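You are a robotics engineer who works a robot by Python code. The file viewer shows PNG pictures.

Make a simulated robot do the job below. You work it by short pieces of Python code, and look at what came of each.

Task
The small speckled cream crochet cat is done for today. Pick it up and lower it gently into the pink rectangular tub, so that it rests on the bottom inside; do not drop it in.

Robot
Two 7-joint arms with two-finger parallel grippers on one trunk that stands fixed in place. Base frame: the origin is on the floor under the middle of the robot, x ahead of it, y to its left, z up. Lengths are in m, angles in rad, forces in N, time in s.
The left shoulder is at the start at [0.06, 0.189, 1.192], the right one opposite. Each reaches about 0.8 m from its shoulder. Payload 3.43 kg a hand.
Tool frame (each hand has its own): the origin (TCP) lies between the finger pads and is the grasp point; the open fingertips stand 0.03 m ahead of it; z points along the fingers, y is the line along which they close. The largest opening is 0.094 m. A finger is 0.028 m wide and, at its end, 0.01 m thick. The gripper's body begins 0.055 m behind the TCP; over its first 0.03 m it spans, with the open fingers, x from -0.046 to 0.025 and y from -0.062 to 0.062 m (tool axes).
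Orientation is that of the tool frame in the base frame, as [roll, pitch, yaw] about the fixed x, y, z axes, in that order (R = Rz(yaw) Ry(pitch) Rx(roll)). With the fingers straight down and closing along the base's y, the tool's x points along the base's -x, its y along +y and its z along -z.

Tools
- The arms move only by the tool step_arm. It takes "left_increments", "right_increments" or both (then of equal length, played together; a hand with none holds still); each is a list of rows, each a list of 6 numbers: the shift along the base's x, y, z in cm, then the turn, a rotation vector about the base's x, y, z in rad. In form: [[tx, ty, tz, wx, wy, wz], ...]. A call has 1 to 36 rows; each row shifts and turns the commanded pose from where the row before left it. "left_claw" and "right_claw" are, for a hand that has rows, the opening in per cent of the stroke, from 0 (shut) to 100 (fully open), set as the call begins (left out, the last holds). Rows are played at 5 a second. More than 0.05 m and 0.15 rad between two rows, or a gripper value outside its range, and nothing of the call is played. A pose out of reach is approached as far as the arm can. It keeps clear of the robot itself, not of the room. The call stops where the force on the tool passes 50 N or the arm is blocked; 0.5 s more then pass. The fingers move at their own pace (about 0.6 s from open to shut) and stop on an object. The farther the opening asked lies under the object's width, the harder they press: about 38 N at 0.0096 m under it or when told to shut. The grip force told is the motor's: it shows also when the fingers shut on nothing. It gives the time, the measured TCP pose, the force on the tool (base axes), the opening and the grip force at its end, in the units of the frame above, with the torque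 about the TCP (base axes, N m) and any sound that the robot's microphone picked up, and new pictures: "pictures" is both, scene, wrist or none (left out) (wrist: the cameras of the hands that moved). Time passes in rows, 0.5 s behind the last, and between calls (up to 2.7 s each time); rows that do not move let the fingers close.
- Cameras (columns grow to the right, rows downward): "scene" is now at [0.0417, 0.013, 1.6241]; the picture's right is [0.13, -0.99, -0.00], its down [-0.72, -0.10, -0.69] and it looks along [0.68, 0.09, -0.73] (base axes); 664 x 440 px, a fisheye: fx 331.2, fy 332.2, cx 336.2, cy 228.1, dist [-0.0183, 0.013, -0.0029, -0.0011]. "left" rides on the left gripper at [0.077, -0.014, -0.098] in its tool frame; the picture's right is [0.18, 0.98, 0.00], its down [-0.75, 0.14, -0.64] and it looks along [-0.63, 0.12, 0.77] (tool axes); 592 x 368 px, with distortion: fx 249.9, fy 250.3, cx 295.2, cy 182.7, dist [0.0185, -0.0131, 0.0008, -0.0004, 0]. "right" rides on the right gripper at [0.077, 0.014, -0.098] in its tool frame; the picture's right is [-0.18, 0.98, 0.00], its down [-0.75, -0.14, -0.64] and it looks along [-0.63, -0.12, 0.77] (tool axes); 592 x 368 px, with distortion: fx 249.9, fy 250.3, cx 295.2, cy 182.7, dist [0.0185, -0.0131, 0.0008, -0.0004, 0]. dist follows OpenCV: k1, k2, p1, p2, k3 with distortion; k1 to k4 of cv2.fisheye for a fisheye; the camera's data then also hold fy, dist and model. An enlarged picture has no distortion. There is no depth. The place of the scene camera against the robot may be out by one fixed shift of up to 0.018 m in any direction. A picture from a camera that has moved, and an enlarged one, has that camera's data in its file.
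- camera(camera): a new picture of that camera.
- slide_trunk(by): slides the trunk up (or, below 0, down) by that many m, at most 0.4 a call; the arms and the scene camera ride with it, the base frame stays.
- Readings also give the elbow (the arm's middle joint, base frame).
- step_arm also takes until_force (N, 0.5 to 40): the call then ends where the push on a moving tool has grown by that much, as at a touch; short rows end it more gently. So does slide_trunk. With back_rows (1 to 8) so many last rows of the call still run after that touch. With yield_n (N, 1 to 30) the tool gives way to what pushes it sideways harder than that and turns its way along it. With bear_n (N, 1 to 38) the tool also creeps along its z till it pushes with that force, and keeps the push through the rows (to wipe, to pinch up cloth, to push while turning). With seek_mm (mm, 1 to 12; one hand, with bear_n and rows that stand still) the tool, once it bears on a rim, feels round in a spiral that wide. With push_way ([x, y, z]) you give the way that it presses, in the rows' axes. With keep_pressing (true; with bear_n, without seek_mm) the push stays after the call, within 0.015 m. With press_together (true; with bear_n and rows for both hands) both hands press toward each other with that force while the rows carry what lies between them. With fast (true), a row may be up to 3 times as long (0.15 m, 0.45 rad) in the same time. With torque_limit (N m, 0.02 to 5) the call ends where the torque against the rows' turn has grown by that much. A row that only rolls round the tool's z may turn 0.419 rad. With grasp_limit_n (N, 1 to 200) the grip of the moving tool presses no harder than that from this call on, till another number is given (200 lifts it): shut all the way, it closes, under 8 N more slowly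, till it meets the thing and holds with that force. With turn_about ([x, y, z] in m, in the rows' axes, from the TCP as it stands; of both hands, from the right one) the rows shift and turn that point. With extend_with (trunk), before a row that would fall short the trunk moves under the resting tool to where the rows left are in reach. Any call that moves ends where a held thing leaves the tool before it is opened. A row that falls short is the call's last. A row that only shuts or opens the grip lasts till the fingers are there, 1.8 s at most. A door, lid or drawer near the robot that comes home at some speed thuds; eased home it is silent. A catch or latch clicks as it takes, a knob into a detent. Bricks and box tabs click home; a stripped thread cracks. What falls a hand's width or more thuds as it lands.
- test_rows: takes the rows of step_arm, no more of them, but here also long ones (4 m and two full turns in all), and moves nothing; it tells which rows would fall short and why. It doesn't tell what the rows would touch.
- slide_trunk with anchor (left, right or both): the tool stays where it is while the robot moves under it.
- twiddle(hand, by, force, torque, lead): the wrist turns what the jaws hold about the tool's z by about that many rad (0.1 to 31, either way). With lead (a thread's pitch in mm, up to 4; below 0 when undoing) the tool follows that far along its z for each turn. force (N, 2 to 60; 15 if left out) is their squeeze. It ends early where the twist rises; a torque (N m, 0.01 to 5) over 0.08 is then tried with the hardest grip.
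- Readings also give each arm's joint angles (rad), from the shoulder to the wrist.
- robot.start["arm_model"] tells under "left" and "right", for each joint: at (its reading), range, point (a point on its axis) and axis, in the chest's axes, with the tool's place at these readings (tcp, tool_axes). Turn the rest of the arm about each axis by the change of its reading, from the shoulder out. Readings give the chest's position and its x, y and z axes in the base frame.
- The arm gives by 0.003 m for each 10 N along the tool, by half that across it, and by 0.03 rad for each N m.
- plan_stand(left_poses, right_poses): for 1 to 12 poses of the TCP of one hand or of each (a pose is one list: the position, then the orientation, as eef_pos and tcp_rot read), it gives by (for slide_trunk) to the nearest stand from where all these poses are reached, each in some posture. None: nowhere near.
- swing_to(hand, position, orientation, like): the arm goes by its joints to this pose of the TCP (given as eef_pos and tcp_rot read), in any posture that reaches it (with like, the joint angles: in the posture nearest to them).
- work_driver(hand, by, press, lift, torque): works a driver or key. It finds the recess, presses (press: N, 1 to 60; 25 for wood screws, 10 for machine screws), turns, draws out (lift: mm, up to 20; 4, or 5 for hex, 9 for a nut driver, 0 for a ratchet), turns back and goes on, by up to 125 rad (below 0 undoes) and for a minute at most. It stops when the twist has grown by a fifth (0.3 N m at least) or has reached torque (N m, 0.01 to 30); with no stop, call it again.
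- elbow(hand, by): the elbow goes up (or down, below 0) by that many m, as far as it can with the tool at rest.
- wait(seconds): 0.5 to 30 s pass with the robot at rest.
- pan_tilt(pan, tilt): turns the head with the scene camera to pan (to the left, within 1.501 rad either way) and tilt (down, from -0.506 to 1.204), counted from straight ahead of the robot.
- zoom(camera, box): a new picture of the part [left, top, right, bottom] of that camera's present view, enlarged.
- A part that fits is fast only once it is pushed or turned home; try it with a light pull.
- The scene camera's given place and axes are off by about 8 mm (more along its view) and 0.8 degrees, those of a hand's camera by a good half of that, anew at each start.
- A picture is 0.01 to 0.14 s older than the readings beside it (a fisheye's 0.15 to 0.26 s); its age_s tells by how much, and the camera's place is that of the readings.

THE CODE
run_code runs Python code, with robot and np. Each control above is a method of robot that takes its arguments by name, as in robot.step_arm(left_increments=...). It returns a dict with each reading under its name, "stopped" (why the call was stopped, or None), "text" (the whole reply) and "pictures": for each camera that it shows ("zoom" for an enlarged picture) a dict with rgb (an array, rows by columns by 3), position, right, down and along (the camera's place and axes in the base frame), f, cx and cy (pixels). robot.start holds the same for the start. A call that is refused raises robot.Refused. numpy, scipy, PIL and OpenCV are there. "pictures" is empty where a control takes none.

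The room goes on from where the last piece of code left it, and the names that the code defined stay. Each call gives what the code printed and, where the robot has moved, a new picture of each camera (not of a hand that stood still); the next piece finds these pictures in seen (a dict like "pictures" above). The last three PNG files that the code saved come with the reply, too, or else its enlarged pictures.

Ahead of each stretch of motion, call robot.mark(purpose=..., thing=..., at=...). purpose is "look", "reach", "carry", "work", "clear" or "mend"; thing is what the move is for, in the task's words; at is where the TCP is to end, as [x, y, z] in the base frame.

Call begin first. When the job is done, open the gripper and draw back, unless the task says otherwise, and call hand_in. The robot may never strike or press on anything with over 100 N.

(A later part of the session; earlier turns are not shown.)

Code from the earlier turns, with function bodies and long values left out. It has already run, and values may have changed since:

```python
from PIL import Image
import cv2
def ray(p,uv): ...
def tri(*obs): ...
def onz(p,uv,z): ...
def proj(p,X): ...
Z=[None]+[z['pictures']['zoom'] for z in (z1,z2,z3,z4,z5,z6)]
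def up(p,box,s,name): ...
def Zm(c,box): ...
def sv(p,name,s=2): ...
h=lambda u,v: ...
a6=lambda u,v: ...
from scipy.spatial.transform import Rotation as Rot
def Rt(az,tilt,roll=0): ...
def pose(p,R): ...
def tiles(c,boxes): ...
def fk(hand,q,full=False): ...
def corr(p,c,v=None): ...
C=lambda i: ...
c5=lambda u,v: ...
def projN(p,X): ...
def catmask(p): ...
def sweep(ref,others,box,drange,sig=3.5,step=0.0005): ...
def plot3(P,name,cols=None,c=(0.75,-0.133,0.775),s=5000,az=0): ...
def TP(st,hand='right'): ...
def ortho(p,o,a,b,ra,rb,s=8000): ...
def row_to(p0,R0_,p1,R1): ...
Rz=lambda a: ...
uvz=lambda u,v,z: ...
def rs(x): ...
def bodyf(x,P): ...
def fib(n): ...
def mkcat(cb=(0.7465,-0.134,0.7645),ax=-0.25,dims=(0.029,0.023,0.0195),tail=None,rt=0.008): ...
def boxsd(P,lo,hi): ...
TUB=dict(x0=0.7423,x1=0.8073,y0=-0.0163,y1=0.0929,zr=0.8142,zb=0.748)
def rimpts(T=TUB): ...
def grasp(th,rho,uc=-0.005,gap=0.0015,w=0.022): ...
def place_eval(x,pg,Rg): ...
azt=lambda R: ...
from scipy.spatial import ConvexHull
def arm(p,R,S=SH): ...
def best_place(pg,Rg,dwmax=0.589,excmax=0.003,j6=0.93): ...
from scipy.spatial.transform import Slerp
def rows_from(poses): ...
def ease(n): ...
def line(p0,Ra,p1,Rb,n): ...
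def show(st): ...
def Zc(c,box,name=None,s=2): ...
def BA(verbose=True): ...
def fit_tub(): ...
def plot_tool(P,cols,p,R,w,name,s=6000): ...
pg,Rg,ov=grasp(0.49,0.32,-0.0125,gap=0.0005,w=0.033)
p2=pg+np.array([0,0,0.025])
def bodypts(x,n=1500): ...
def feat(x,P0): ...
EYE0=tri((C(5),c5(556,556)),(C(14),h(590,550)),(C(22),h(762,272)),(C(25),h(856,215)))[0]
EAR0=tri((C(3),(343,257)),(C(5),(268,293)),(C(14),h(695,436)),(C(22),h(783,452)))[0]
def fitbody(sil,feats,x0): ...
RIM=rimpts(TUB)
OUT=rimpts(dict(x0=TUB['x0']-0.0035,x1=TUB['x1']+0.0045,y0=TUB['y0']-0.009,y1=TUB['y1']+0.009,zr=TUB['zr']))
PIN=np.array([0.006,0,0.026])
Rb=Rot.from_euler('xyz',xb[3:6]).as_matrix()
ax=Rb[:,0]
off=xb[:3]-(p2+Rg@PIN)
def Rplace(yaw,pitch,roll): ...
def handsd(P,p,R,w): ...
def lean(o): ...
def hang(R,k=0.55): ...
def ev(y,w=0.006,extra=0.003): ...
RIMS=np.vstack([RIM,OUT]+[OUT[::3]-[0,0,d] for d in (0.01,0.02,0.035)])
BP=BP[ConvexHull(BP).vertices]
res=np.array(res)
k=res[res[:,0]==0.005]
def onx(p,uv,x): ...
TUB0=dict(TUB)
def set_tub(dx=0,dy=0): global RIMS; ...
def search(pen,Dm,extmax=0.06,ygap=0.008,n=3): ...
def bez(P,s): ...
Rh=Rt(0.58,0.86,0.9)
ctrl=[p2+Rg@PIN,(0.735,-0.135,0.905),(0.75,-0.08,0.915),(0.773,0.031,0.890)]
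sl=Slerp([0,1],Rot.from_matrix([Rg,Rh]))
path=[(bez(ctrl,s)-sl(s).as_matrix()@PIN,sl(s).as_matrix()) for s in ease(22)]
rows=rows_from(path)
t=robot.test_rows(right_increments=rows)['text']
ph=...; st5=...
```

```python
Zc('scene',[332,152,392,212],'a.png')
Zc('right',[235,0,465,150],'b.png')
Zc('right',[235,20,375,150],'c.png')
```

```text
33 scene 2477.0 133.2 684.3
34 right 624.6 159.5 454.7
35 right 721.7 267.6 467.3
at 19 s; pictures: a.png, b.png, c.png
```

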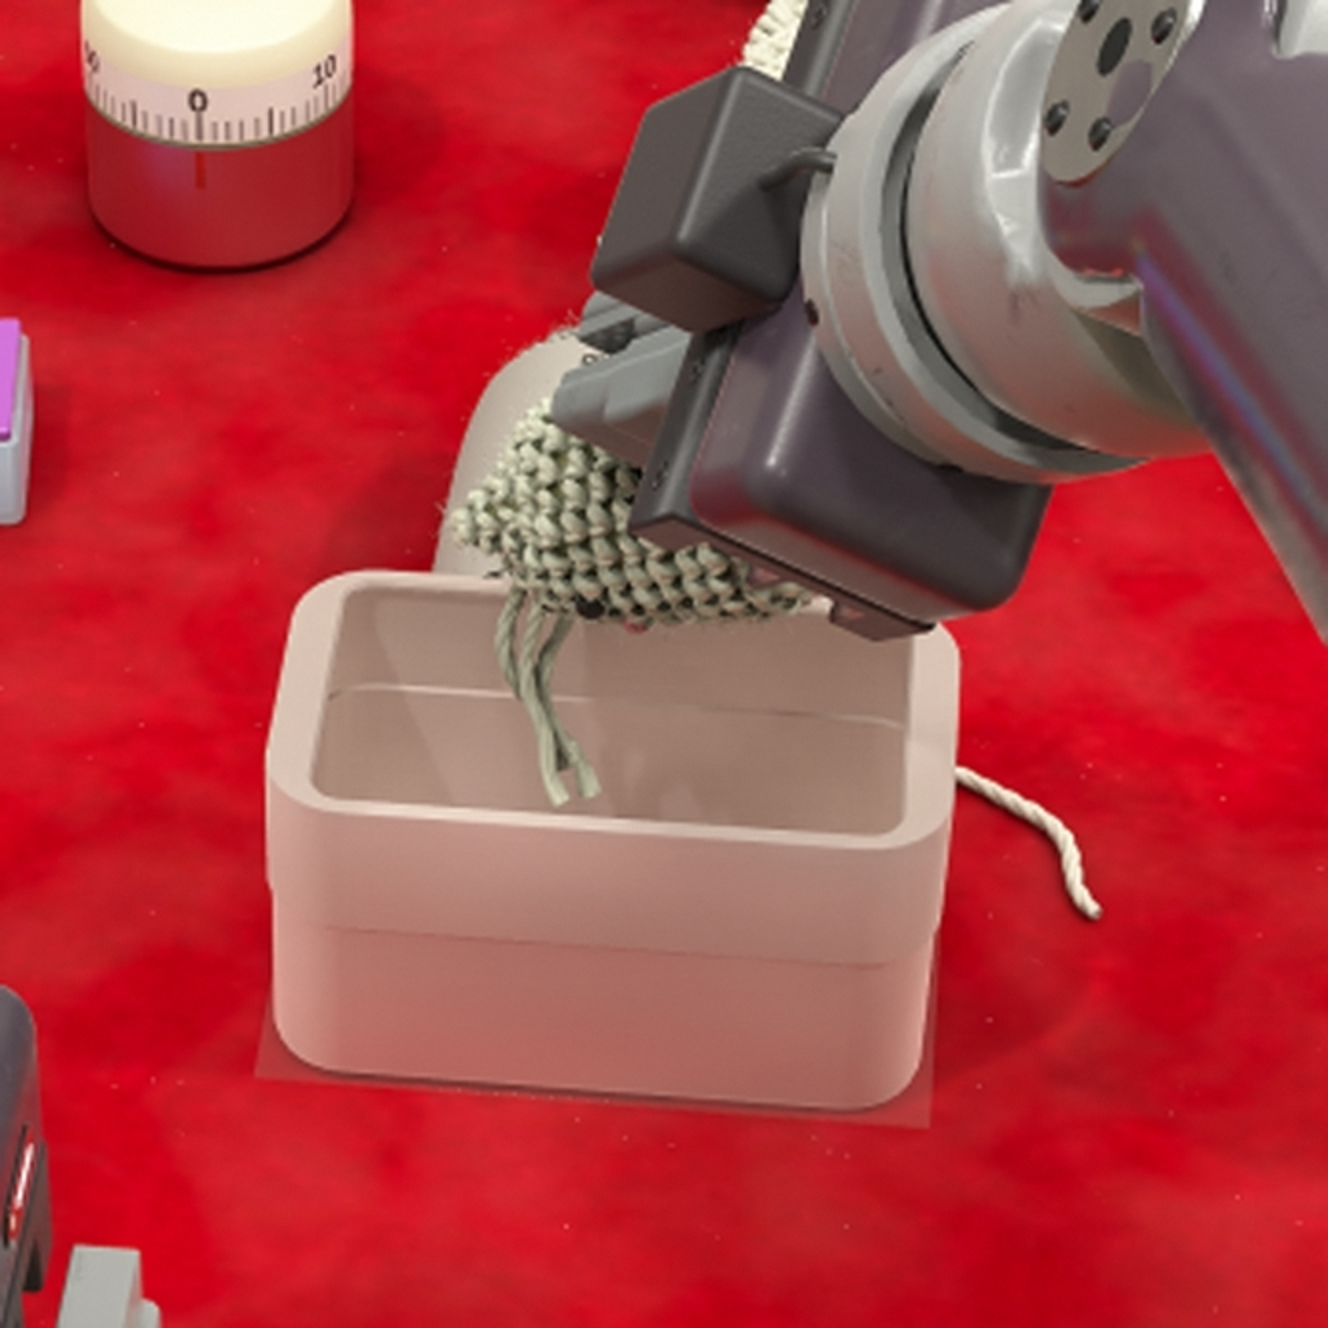

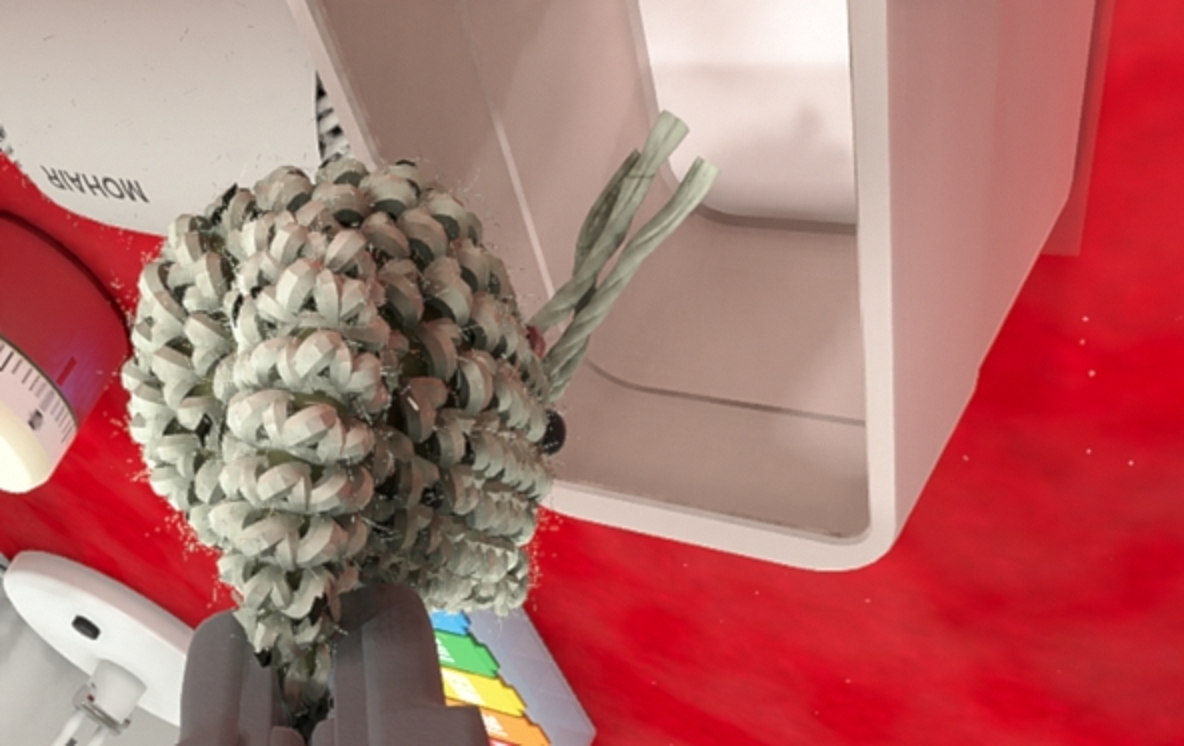

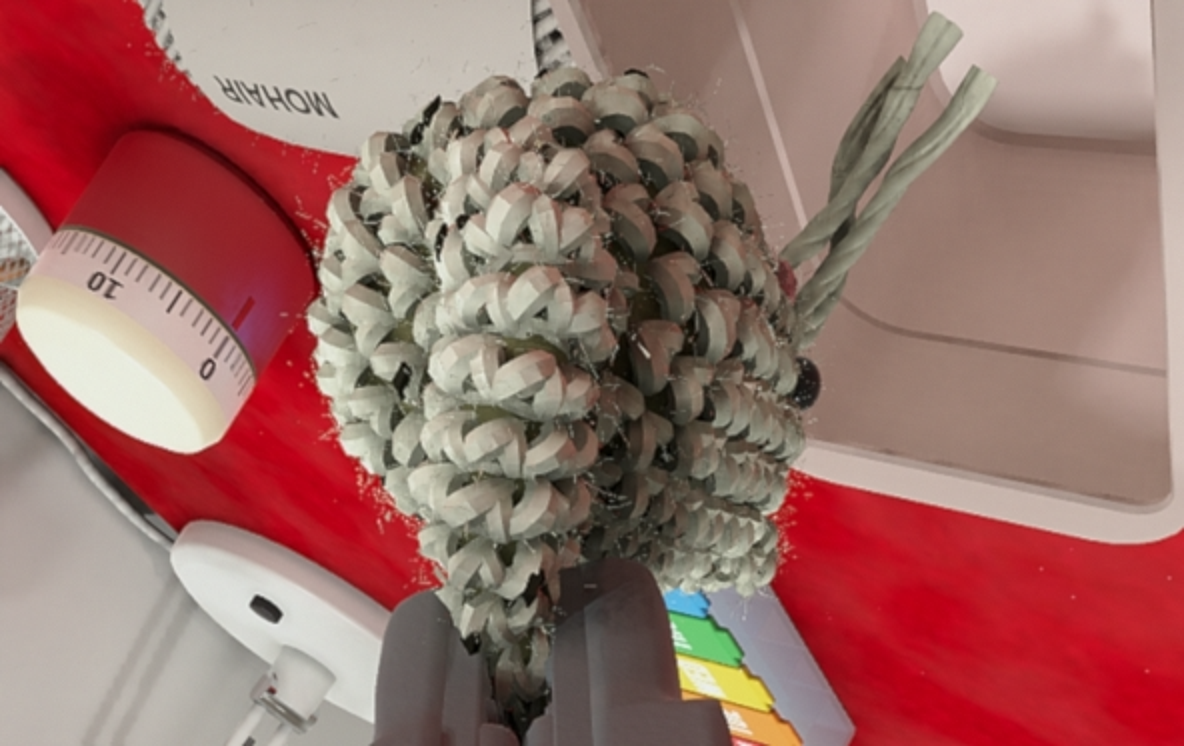

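```python
zr=TUB['zr']
for nm,uv in dict(ni1=(848,20),ni2=(868,490),no1=(886,20),no2=(897,490),li=(700,511),lo=(700,547),fi=(345,95),fo=(322,95)).items(): print(nm,onz(C(34),h(*uv),zr))
def ony(p,uv,y):
    o,d=ray(p,uv);return (o+d*(y-o[1])/d[1]).round(4)
print('matL',onz(C(34),h(1079,255),0.7485))
for x in (0.806,0.808): print('floor far',onx(C(34),h(648,50),x-0.002),'step',onx(C(34),h(510,165),x))
for y in (0.094,0.097,0.1): print('floor left',ony(C(34),h(800,220),y-0.002),'step',ony(C(34),h(750,407),y))
print('eye',tri((C(33),h(592,607)),(C(35),h(803,383))),'ear',tri((C(33),h(457,523)),(C(35),h(765,575))))
sil={33:[(550,400),(520,425),(495,470),(520,590),(560,612),(620,622),(690,624),(760,616),(805,605)],
35:[(410,520),(345,440),(318,380),(310,315),(325,210),(375,135),(480,82),(560,66),(640,75),(705,130),(755,215),(790,310),(803,430),(790,490)]}
Dh=hang(Rh);x0=np.r_[ph+Rh@PIN+Dh@off,Rot.from_matrix(Dh@Rb).as_euler('xyz')];print(x0.round(4))
xh=fitbody(sil,[(33,(592,607),EYE0),(35,(803,383),EYE0),(33,(457,523),EAR0),(35,(768,578),EAR0)],x0)
pm,Rm=TP(st5);print('pinch',pm+Rm@PIN,ph)
```

```text
ni1 [0.7413 0.0105 0.8182]
ni2 [0.7417 0.0807 0.8182]
no1 [0.7377 0.0105 0.8182]
no2 [0.7375 0.0795 0.8182]
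li [0.7696 0.0941 0.8182]
lo [0.7712 0.1044 0.8182]
fi [0.8077 0.0198 0.8182]
fo [0.8116 0.0199 0.8182]
matL [0.7375 0.1068 0.7485]
floor far [0.804  0.0638 0.7566] step [0.806  0.0519 0.7943]
floor far [0.806  0.0663 0.7535] step [0.808  0.0541 0.7919]
floor left [0.7788 0.092  0.7604] step [0.7708 0.094  0.7973]
floor left [0.7804 0.095  0.7574] step [0.7722 0.097  0.795 ]
floor left [0.782  0.098  0.7544] step [0.7737 0.1    0.7926]
eye (array([0.77  , 0.0445, 0.8442]), [0.0001, 0.0001]) ear (array([0.7778, 0.0704, 0.8547]), [0.0007, 0.0007])
[ 0.7794  0.029   0.8589 -0.636   0.2053  1.4259]
[ 0.7872  0.0299  0.8576 -0.748   0.1944  1.4028] rms 1.49 min [ 0.764  -0.0007  0.8344] max [0.8103 0.0604 0.8807] ear [0.7769 0.0746 0.8548]
pinch [0.77409833 0.03185713 0.88902492] [0.75597815 0.02546667 0.90978987]
at 19 s; pictures: none, as the robot has not moved
```

```python
TUB0.update(x0=0.7415,zb=0.7555);set_tub()
pinh=ph+Rh@PIN
Ah=np.vstack([bodypts(xh,600),[feat(xh,EAR0)]])-(pm+Rm@PIN)
for az,th,ro in [(0.58,0.86,0.9),(0.58,0.83,0.9),(0.58,0.83,0.75),(0.52,0.80,0.85),(0.52,0.80,0.75),(0.46,0.78,0.85),(0.5,0.79,0.95)]:
    R=Rt(az,th,ro);pin=np.array([0.776,0.030,0.806]);p=pin-R@PIN;A=Ah@(hang(R)@Dh.T).T+pin
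    print(az,th,ro,np.round(arm(p,R),4),'rim',[round(1000*handsd(RIMS,p,R,w).min(),1) for w in(0.005,0.018)],A.min(0).round(4),A.max(0).round(4))
Rp=Rt(0.52,0.80,0.82)
ctrl=[pinh,(0.760,0.033,0.870),(0.772,0.032,0.835),(0.776,0.031,0.807)]
sl=Slerp([0,1],Rot.from_matrix([Rh,Rp]))
path=[(bez(ctrl,s)-sl(s).as_matrix()@PIN,sl(s).as_matrix()) for s in ease(20)]
for p,R in path[::2]:
    pin=p+R@PIN;A=Ah@(hang(R)@Dh.T).T+pin;k=A[:,2]<zr+0.002
    print(pin.round(4),np.round(arm(p,R),4),'rim %.1f'%(1000*handsd(RIMS,p,R,0.005).min()),(A[k].min(0).round(4),A[k].max(0).round(4)) if k.any() else '')
rows=rows_from(path);print(robot.test_rows(right_increments=rows)['text'])
```

```text
0.58 0.86 0.9 [0.5843 0.4892] rim [np.float64(-2.2), np.float64(-7.3)] [ 0.7659 -0.0025  0.7514] [0.8122 0.0728 0.7977]
0.58 0.83 0.9 [0.5887 0.5609] rim [np.float64(-1.4), np.float64(-6.5)] [ 0.7655 -0.0027  0.7511] [0.8117 0.0725 0.7977]
0.58 0.83 0.75 [0.5893 0.5698] rim [np.float64(-1.4), np.float64(-6.0)] [ 0.7629 -0.0026  0.7513] [0.8117 0.0738 0.7965]
0.52 0.8 0.85 [0.5907 0.5898] rim [np.float64(-1.0), np.float64(-6.0)] [ 0.7634 -0.0037  0.7509] [0.8118 0.0724 0.7972]
0.52 0.8 0.75 [0.5911 0.5972] rim [np.float64(-1.0), np.float64(-5.4)] [ 0.7617 -0.0035  0.751 ] [0.8119 0.0731 0.7965]
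0.46 0.78 0.85 [0.5919 0.6133] rim [np.float64(-1.1), np.float64(-5.8)] [ 0.7622 -0.0045  0.7507] [0.812  0.0719 0.7972]
0.5 0.79 0.95 [0.5911 0.5994] rim [np.float64(-0.8), np.float64(-6.1)] [ 0.7647 -0.0042  0.7507] [0.8118 0.0714 0.798 ]
[0.773 0.031 0.89 ] [0.5873 0.6406] rim 63.2 
[0.772  0.0312 0.8883] [0.5863 0.628 ] rim 61.2 
[0.7697 0.0315 0.8833] [0.584  0.6009] rim 55.8 
[0.7677 0.0319 0.8752] [0.582  0.5737] rim 47.5 
[0.7671 0.0321 0.8643] [0.5812 0.5543] rim 37.5 (array([0.7602, 0.0045, 0.8095]), array([0.7985, 0.0579, 0.8202]))
[0.7681 0.0321 0.8515] [0.5821 0.546 ] rim 27.8 (array([ 0.7566, -0.001 ,  0.7967]), array([0.804 , 0.0749, 0.8201]))
[0.7702 0.0319 0.8382] [0.5842 0.5491] rim 19.2 (array([ 0.7582, -0.0014,  0.7833]), array([0.8061, 0.0747, 0.8202]))
[0.7726 0.0316 0.8259] [0.5868 0.5611] rim 9.1 (array([ 0.7602, -0.0018,  0.7709]), array([0.8085, 0.0743, 0.8171]))
[0.7745 0.0313 0.8159] [0.5891 0.5773] rim 3.8 (array([ 0.7617, -0.0022,  0.7609]), array([0.8104, 0.074 , 0.807 ]))
[0.7756 0.0311 0.8094] [0.5906 0.5915] rim 0.4 (array([ 0.7626, -0.0025,  0.7543]), array([0.8115, 0.0737, 0.8004]))
[0.776 0.031 0.807] [0.5911 0.5973] rim -0.7 (array([ 0.7629, -0.0026,  0.752 ]), array([0.8118, 0.0736, 0.798 ]))
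every row is in reach
at 19 s; pictures: scene
```

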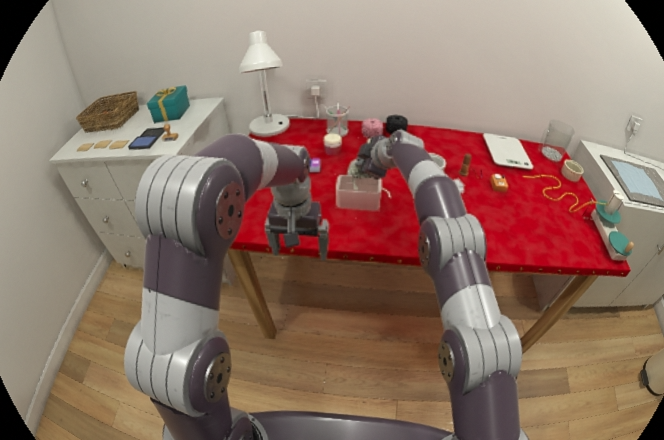

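```python
for x in (0.778,0.782,0.786,0.79):
    res=[]
    for az in np.arange(0.4,0.95,0.05):
      for ro in np.arange(0.3,1.15,0.1):
        for th in np.arange(0.74,1.15,0.01):
            R=Rt(az,th,ro);pin=np.array([x,0.024,0.808]);p=pin-R@PIN
            if arm(p,R)[0]>0.591: continue
            D=hang(R)@Dh.T;A=Ah@D.T+pin
            if np.ptp(A[:,0])<0.054: res.append([1000*handsd(RIMS,p,R,0.005).min(),1000*handsd(RIMS,p,R,0.018).min(),az,th,ro,*A.min(0),A[:,0].max()])
            break
    res=np.array(res);print(x);print(res[np.argsort(-res[:,0]-0.5*res[:,1])[:3]].round(4))
```

```text
0.778
[[ 2.6561 -3.8233  0.65    0.85    1.1     0.7711 -0.008   0.7531  0.8144]
 [ 2.4745 -3.8513  0.6     0.83    1.1     0.7709 -0.0088  0.7529  0.8139]
 [ 2.3768 -3.8295  0.55    0.81    1.1     0.7701 -0.0096  0.7528  0.8138]]
0.782
[[ 4.6842 -1.7075  0.6     0.85    1.1     0.7751 -0.0086  0.7531  0.8182]
 [ 4.6021 -1.6834  0.55    0.83    1.1     0.7744 -0.0095  0.7529  0.8181]
 [ 4.4515 -2.009   0.65    0.88    1.1     0.7756 -0.0077  0.7534  0.8187]]
0.786
[[ 6.3315 -0.0731  0.5     0.84    1.1     0.7779 -0.0101  0.753   0.8226]
 [ 6.3436 -0.1292  0.6     0.88    1.1     0.7795 -0.0084  0.7534  0.8226]
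 [ 6.2945 -0.1499  0.55    0.86    1.1     0.7788 -0.0093  0.7532  0.8226]]
0.79
[[ 6.8684  0.5683  0.55    0.89    1.1     0.7832 -0.009   0.7535  0.827 ]
 [ 6.8729  0.4685  0.6     0.91    1.1     0.7839 -0.0082  0.7537  0.827 ]
 [ 6.7686  0.6284  0.5     0.87    1.1     0.7823 -0.0099  0.7533  0.8271]]
at 19 s; pictures: none, as the robot has not moved
```

```python
Rp=Rt(0.57,0.86,0.92)
ctrl=[pinh,(0.764,0.029,0.872),(0.766,0.026,0.835),(0.769,0.024,0.817),(0.7825,0.025,0.8075)]
sl=Slerp([0,1],Rot.from_matrix([Rh,Rp]))
path=[(bez(ctrl,s)-sl(s).as_matrix()@PIN,sl(s).as_matrix()) for s in ease(22)]
mn=1
for p,R in path[::2]:
    pin=p+R@PIN;A=Ah@(hang(R)@Dh.T).T+pin;k=A[:,2]<zr+0.002;mn=min(mn,handsd(RIMS,p,R,0.005).min())
    print(pin.round(4),np.round(arm(p,R),4),'rim %.1f'%(1000*handsd(RIMS,p,R,0.005).min()),(A[k].min(0).round(4),A[k].max(0).round(4)) if k.any() else '')
rows=rows_from(path);t=robot.test_rows(right_increments=rows)['text'];print(t)
if t.startswith('every') and mn>0.002:
    pp=path[-1][0]
    robot.mark(purpose='carry',thing='small speckled cream crochet cat',at=list(map(float,pp)))
    st=robot.step_arm(right_increments=rows,until_force=2.5);show(st);st6=st;print(pp)
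    Zc('scene',[332,162,392,222],'a.png')
    Zc('right',[215,0,465,190],'b.png')
    Zc('right',[235,20,375,150],'c.png')
```

```text
[0.773 0.031 0.89 ] [0.5873 0.6406] rim 63.2 
[0.7722 0.0308 0.8883] [0.5862 0.6268] rim 61.3 
[0.7703 0.0303 0.883 ] [0.5835 0.5942] rim 55.7 
[0.7684 0.0294 0.8739] [0.5803 0.5553] rim 46.7 (array([0.7746, 0.0313, 0.8193]), array([0.7857, 0.045 , 0.8202]))
[0.7672 0.0283 0.8618] [0.5776 0.5185] rim 35.6 (array([ 0.7599, -0.0019,  0.8072]), array([0.7997, 0.0552, 0.8202]))
[0.7672 0.0271 0.8482] [0.5762 0.4897] rim 25.2 (array([ 0.7572, -0.0055,  0.7935]), array([0.8034, 0.0698, 0.8201]))
[0.7685 0.026  0.8351] [0.5764 0.4726] rim 14.8 (array([ 0.7586, -0.0066,  0.7805]), array([0.8048, 0.0686, 0.8202]))
[0.7711 0.0252 0.8243] [0.5782 0.4691] rim 6.5 (array([ 0.7611, -0.0074,  0.7696]), array([0.8073, 0.0678, 0.8161]))
[0.7745 0.0248 0.8163] [0.5813 0.4789] rim 3.4 (array([ 0.7646, -0.0078,  0.7617]), array([0.8108, 0.0674, 0.8082]))
[0.7782 0.0248 0.8112] [0.5848 0.4995] rim 2.5 (array([ 0.7683, -0.0079,  0.7566]), array([0.8145, 0.0674, 0.8031]))
[0.7813 0.0249 0.8084] [0.5877 0.5235] rim 2.7 (array([ 0.7714, -0.0077,  0.7538]), array([0.8175, 0.0675, 0.8003]))
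[0.7825 0.025  0.8075] [0.5889 0.5357] rim 2.9 (array([ 0.7726, -0.0077,  0.7528]), array([0.8188, 0.0676, 0.7994]))
every row is in reach
stopped None t 23.6 p [0.7654, 0.0193, 0.8261] rot [-2.395, 0.479, -1.468] F [-0.5, -0.6, 1.2] T [0.03, 0.0, -0.01] w 0.0048 g 16.3 q [-0.215, 1.307, 0.044, 0.497, 0.548, 0.525, -1.637] chest [0.0034, 0.0007, 0.9621]
[0.76533189 0.01966582 0.82721807]
36 scene 2477.0 134.3 606.9
37 right 492.8 207.9 358.7
38 right 721.7 267.6 467.3
at 24 s; pictures: scene, right, a.png, b.png, c.png
```

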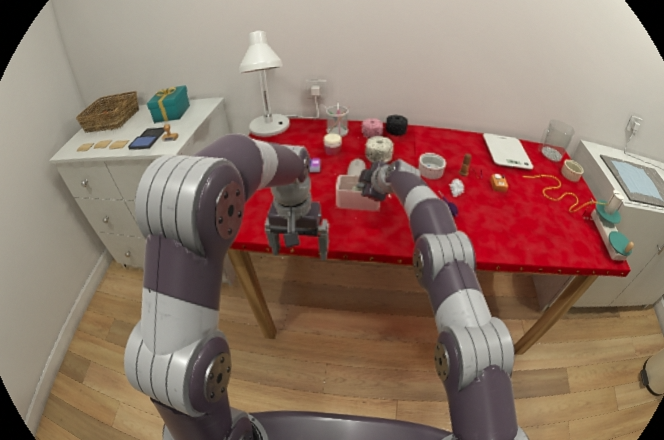

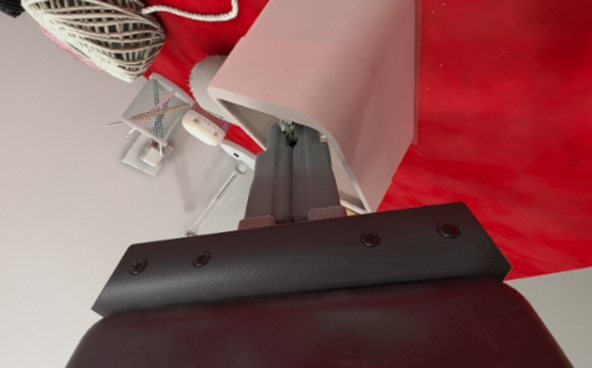

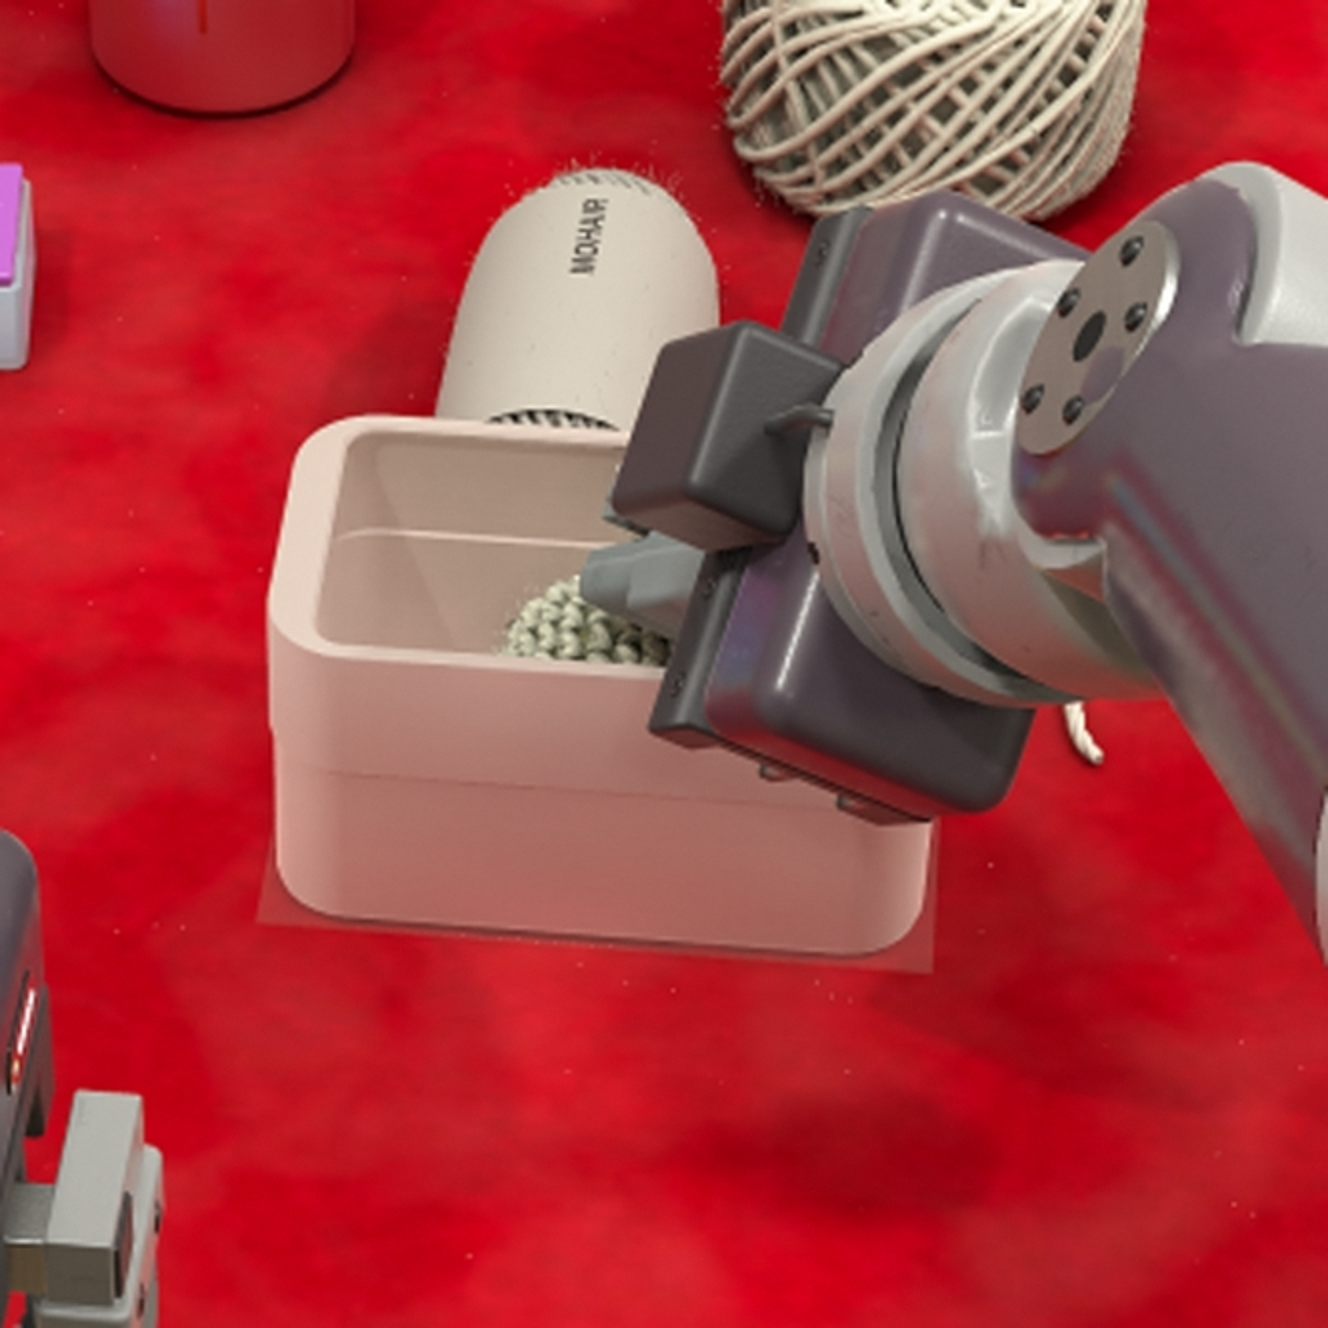

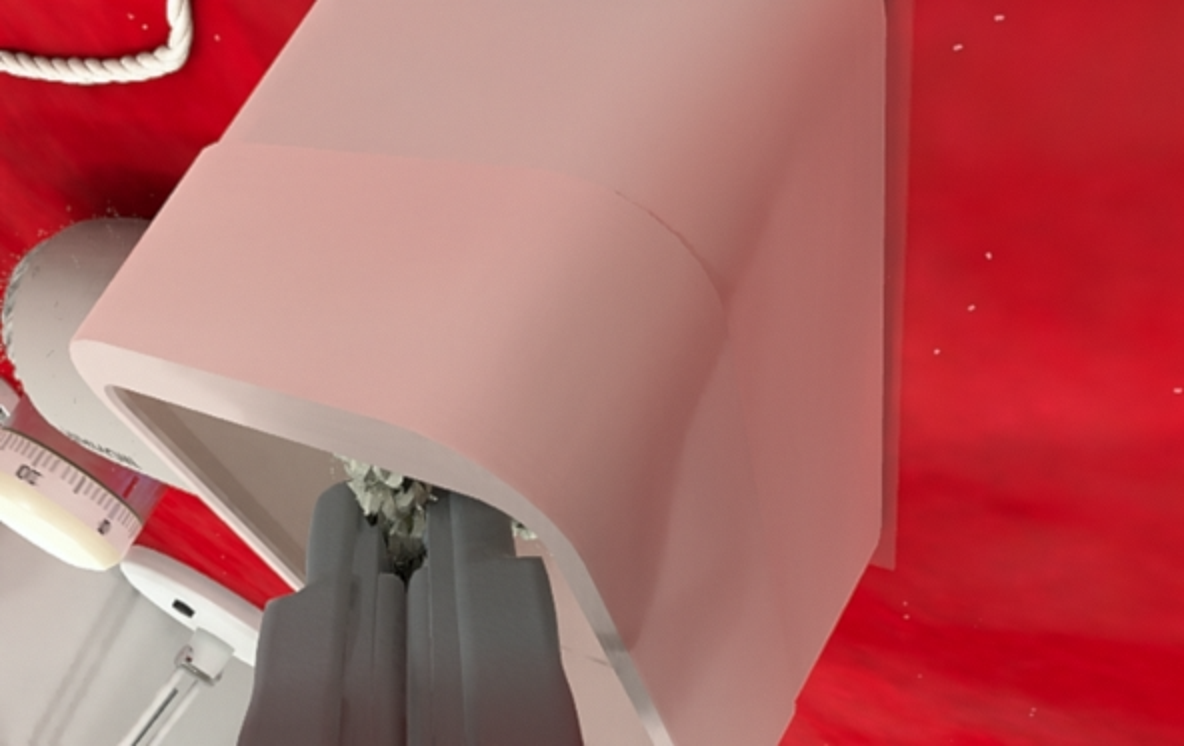

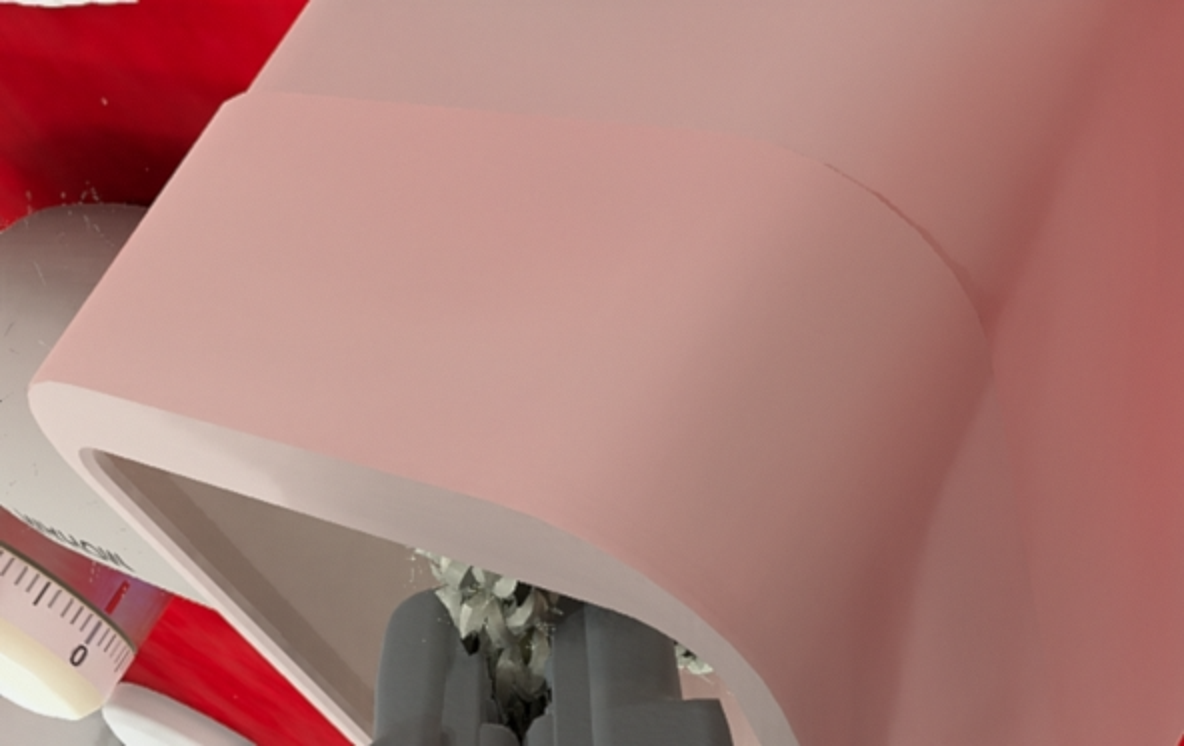

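```python
pm,Rm=TP(st6);print('pinch',pm+Rm@PIN,[round(1000*handsd(RIMS,pm,Rm,w).min(),1) for w in(0.005,0.012,0.016,0.02)])
err=pm-pp
for pin,(az,th,ro) in [((0.787,0.024,0.8085),(0.57,0.875,0.92)),((0.788,0.024,0.8095),(0.57,0.88,0.92)),((0.789,0.024,0.810),(0.57,0.885,0.92)),((0.788,0.022,0.8095),(0.55,0.865,0.92))]:
    R=Rt(az,th,ro);p=np.array(pin)-R@PIN
    print(pin,np.round(arm(p,R),4),[round(1000*handsd(RIMS,p+err,R,w).min(),1) for w in(0.005,0.016,0.02,0.024)],'far',max((p+R@[a,-0.02,0.03])[0] for a in(-.014,.014)),robot.test_rows(right_increments=[row_to(pp,Rp,p,R)])['text'])
im=np.array(Image.fromarray(Z[37]['rgb']).resize((1184,746),Image.BICUBIC))
u,v=projN(C(37),RIMS[:880])
for a,b in zip(u,v): cv2.circle(im,(int(a*2),int(b*2)),1,(0,255,0),-1)
Image.fromarray(im).save('a.png')
```

```text
pinch [0.78260829 0.02456464 0.80639827] [np.float64(2.1), np.float64(-1.1), np.float64(-2.6), np.float64(-4.1)]
(0.787, 0.024, 0.8085) [0.591  0.5518] [np.float64(5.5), np.float64(0.1), np.float64(-1.4), np.float64(-3.0)] far 0.8055293855648546 every row is in reach
(0.788, 0.024, 0.8095) [0.5913 0.5529] [np.float64(6.7), np.float64(1.3), np.float64(-0.5), np.float64(-2.0)] far 0.8065043195374493 every row is in reach
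(0.789, 0.024, 0.81) [0.5915 0.5536] [np.float64(6.9), np.float64(2.1), np.float64(0.3), np.float64(-1.4)] far 0.8074790402289124 every row is in reach
(0.788, 0.022, 0.8095) [0.5919 0.5674] [np.float64(7.0), np.float64(1.7), np.float64(-0.2), np.float64(-1.7)] far 0.8063743071214811 every row is in reach
at 24 s; pictures: scene, a.png
```

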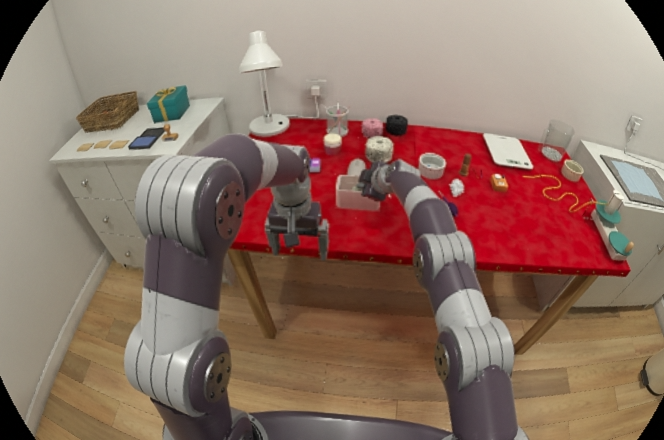

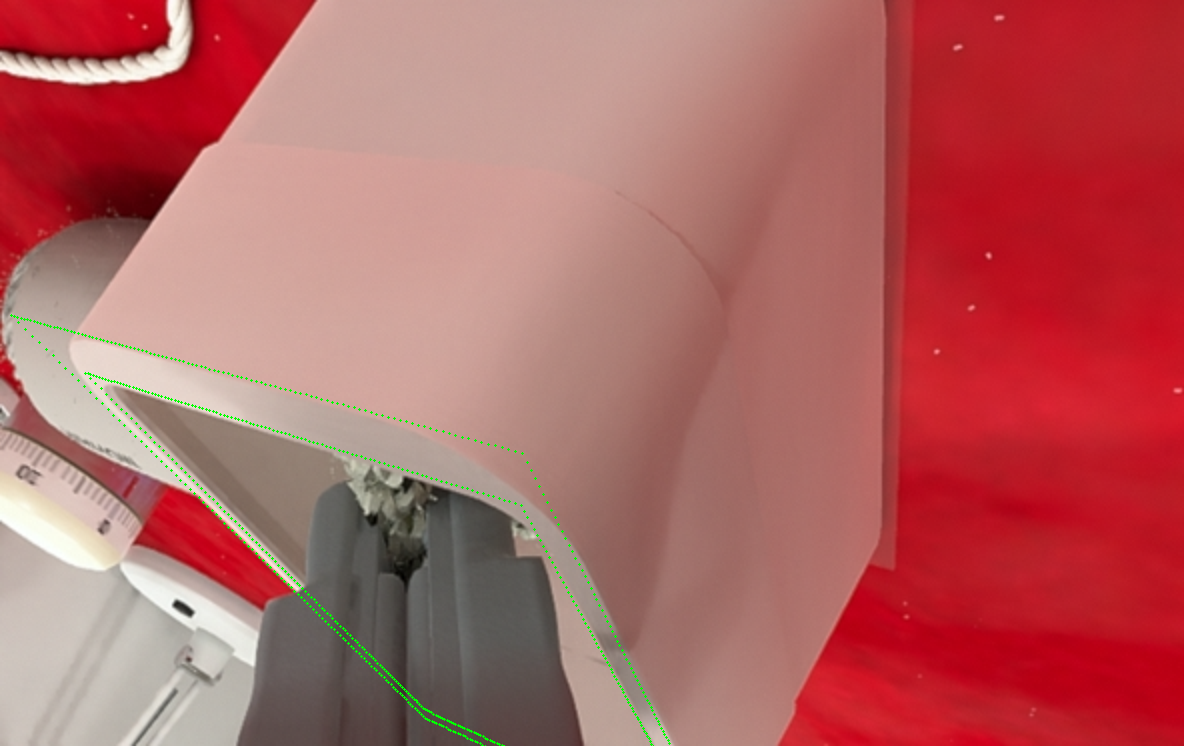

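```python
Rq=Rt(0.565,0.875,0.92);pq=np.array([0.7875,0.0235,0.8095])-Rq@PIN
robot.mark(purpose='clear',thing='small speckled cream crochet cat',at=list(map(float,pq)))
st=robot.step_arm(right_increments=rows_from(line(pp,Rp,pq,Rq,2)),until_force=3);show(st)
pm,Rm=TP(st);cl=handsd(RIMS,pm,Rm,0.018).min();print(pm+Rm@PIN,cl)
if st['stopped'] is None and cl>-0.0008:
    st=robot.step_arm(right_increments=[[0]*6]*2,right_claw=19);show(st);print(st.get('right_mean force'));st7=st
Zc('scene',[332,162,392,222],'a.png')
Zc('right',[235,70,375,180],'c.png')
```

```text
stopped None t 24.4 p [0.7698, 0.0176, 0.8292] rot [-2.381, 0.489, -1.46] F [-0.9, 0.4, 0.0] T [0.0, 0.03, 0.01] w 0.0048 g 18.2 q [-0.208, 1.34, 0.021, 0.464, 0.557, 0.538, -1.642] chest [0.0034, 0.0006, 0.9621]
[0.78722061 0.02311084 0.80975384] 0.0008924302986279171
stopped None t 25.2 p [0.7709, 0.0176, 0.8292] rot [-2.381, 0.489, -1.46] F [1.3, -0.1, 0.3] T [-0.01, 0.0, 0.03] w 0.0174 g 0.1 q [-0.208, 1.36, 0.003, 0.452, 0.546, 0.548, -1.63] chest [0.0034, 0.0007, 0.9621]
[-0.09, -0.24, 0.27]
39 scene 2477.0 134.3 606.9
40 right 850.5 262.6 382.1
at 25 s; pictures: scene, right, a.png, c.png
```

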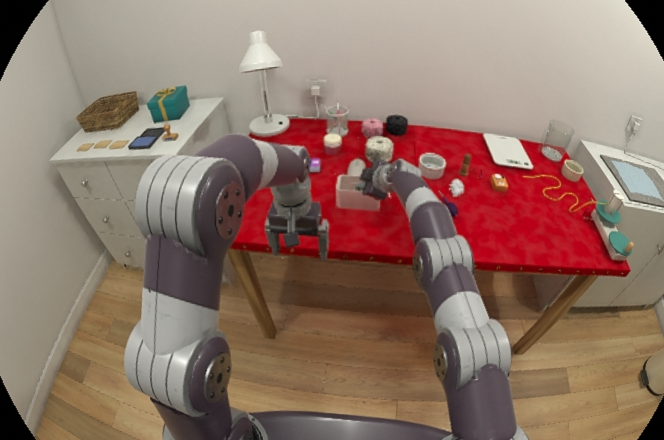

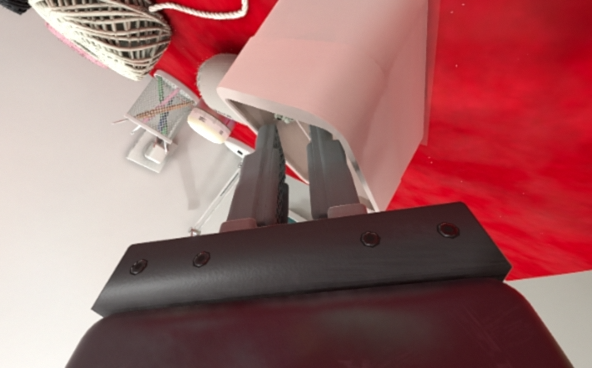

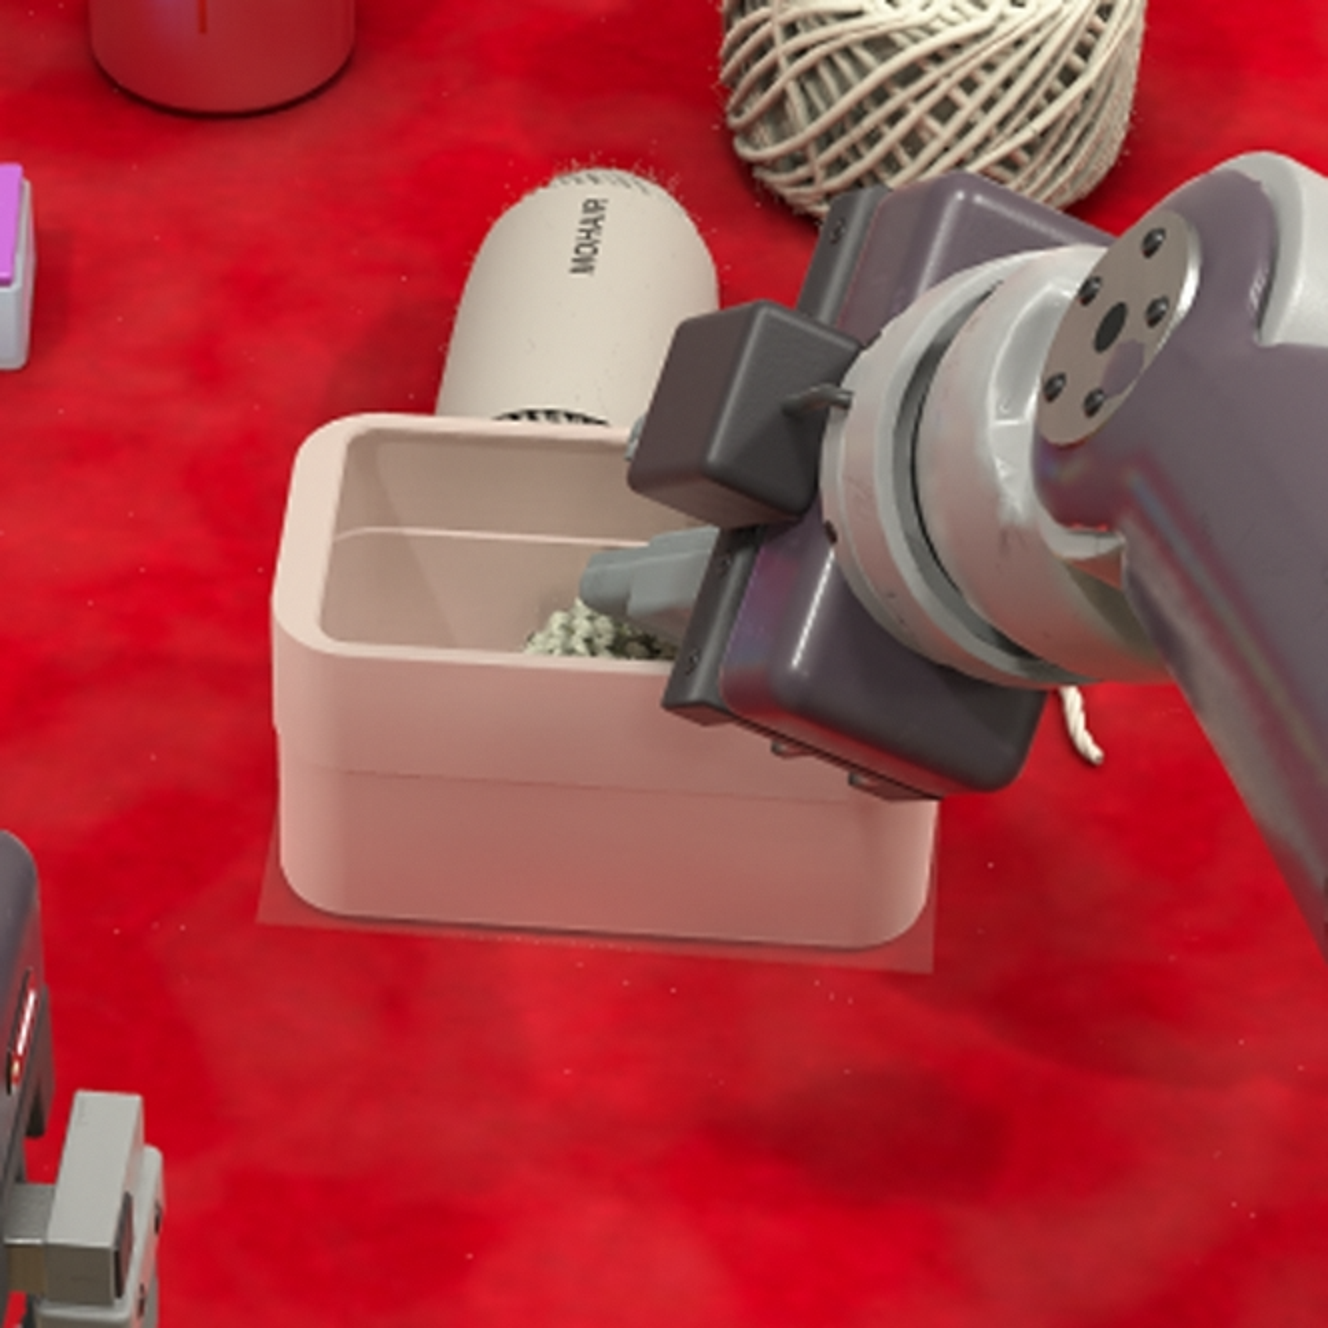

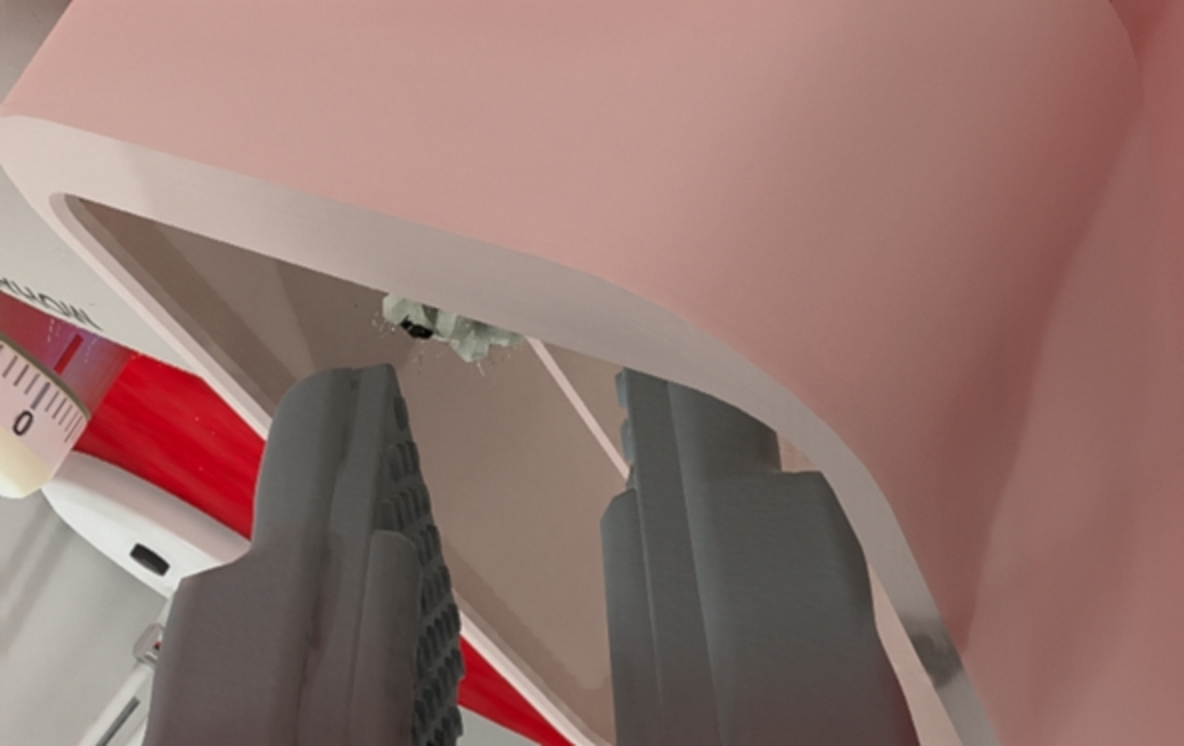

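```python
p7=pq+np.array([-0.022,0.004,0.105])
robot.mark(purpose='clear',thing='small speckled cream crochet cat',at=list(map(float,p7)))
path=[(bez([pq,pq+[-0.012,-0.005,0.04],p7],s),Rq) for s in ease(8)]
print([round(1000*handsd(RIMS,p,R,0.018).min(),1) for p,R in path])
rows=rows_from(path);t=robot.test_rows(right_increments=rows)['text'];print(t)
if t.startswith('every'):
    st=robot.step_arm(right_increments=rows);show(st)
    Zc('scene',[332,162,392,222],'a.png')
    Zc('right',[270,0,470,120],'b.png')
```

```text
[np.float64(0.9), np.float64(2.7), np.float64(7.6), np.float64(15.6), np.float64(30.5), np.float64(44.3), np.float64(60.9), np.float64(74.2), np.float64(79.5)]
every row is in reach
stopped None t 27.3 p [0.7468, 0.0212, 0.9344] rot [-2.38, 0.488, -1.461] F [-0.2, -0.2, -0.3] T [-0.02, 0.05, -0.02] w 0.0175 g 0.2 q [-0.223, 1.025, 0.082, 0.656, 0.49, 0.585, -1.56] chest [0.0033, 0.0007, 0.9621]
41 scene 2477.0 134.3 606.9
42 right 741.7 74.5 549.1
at 27 s; pictures: scene, right, a.png, b.png
```

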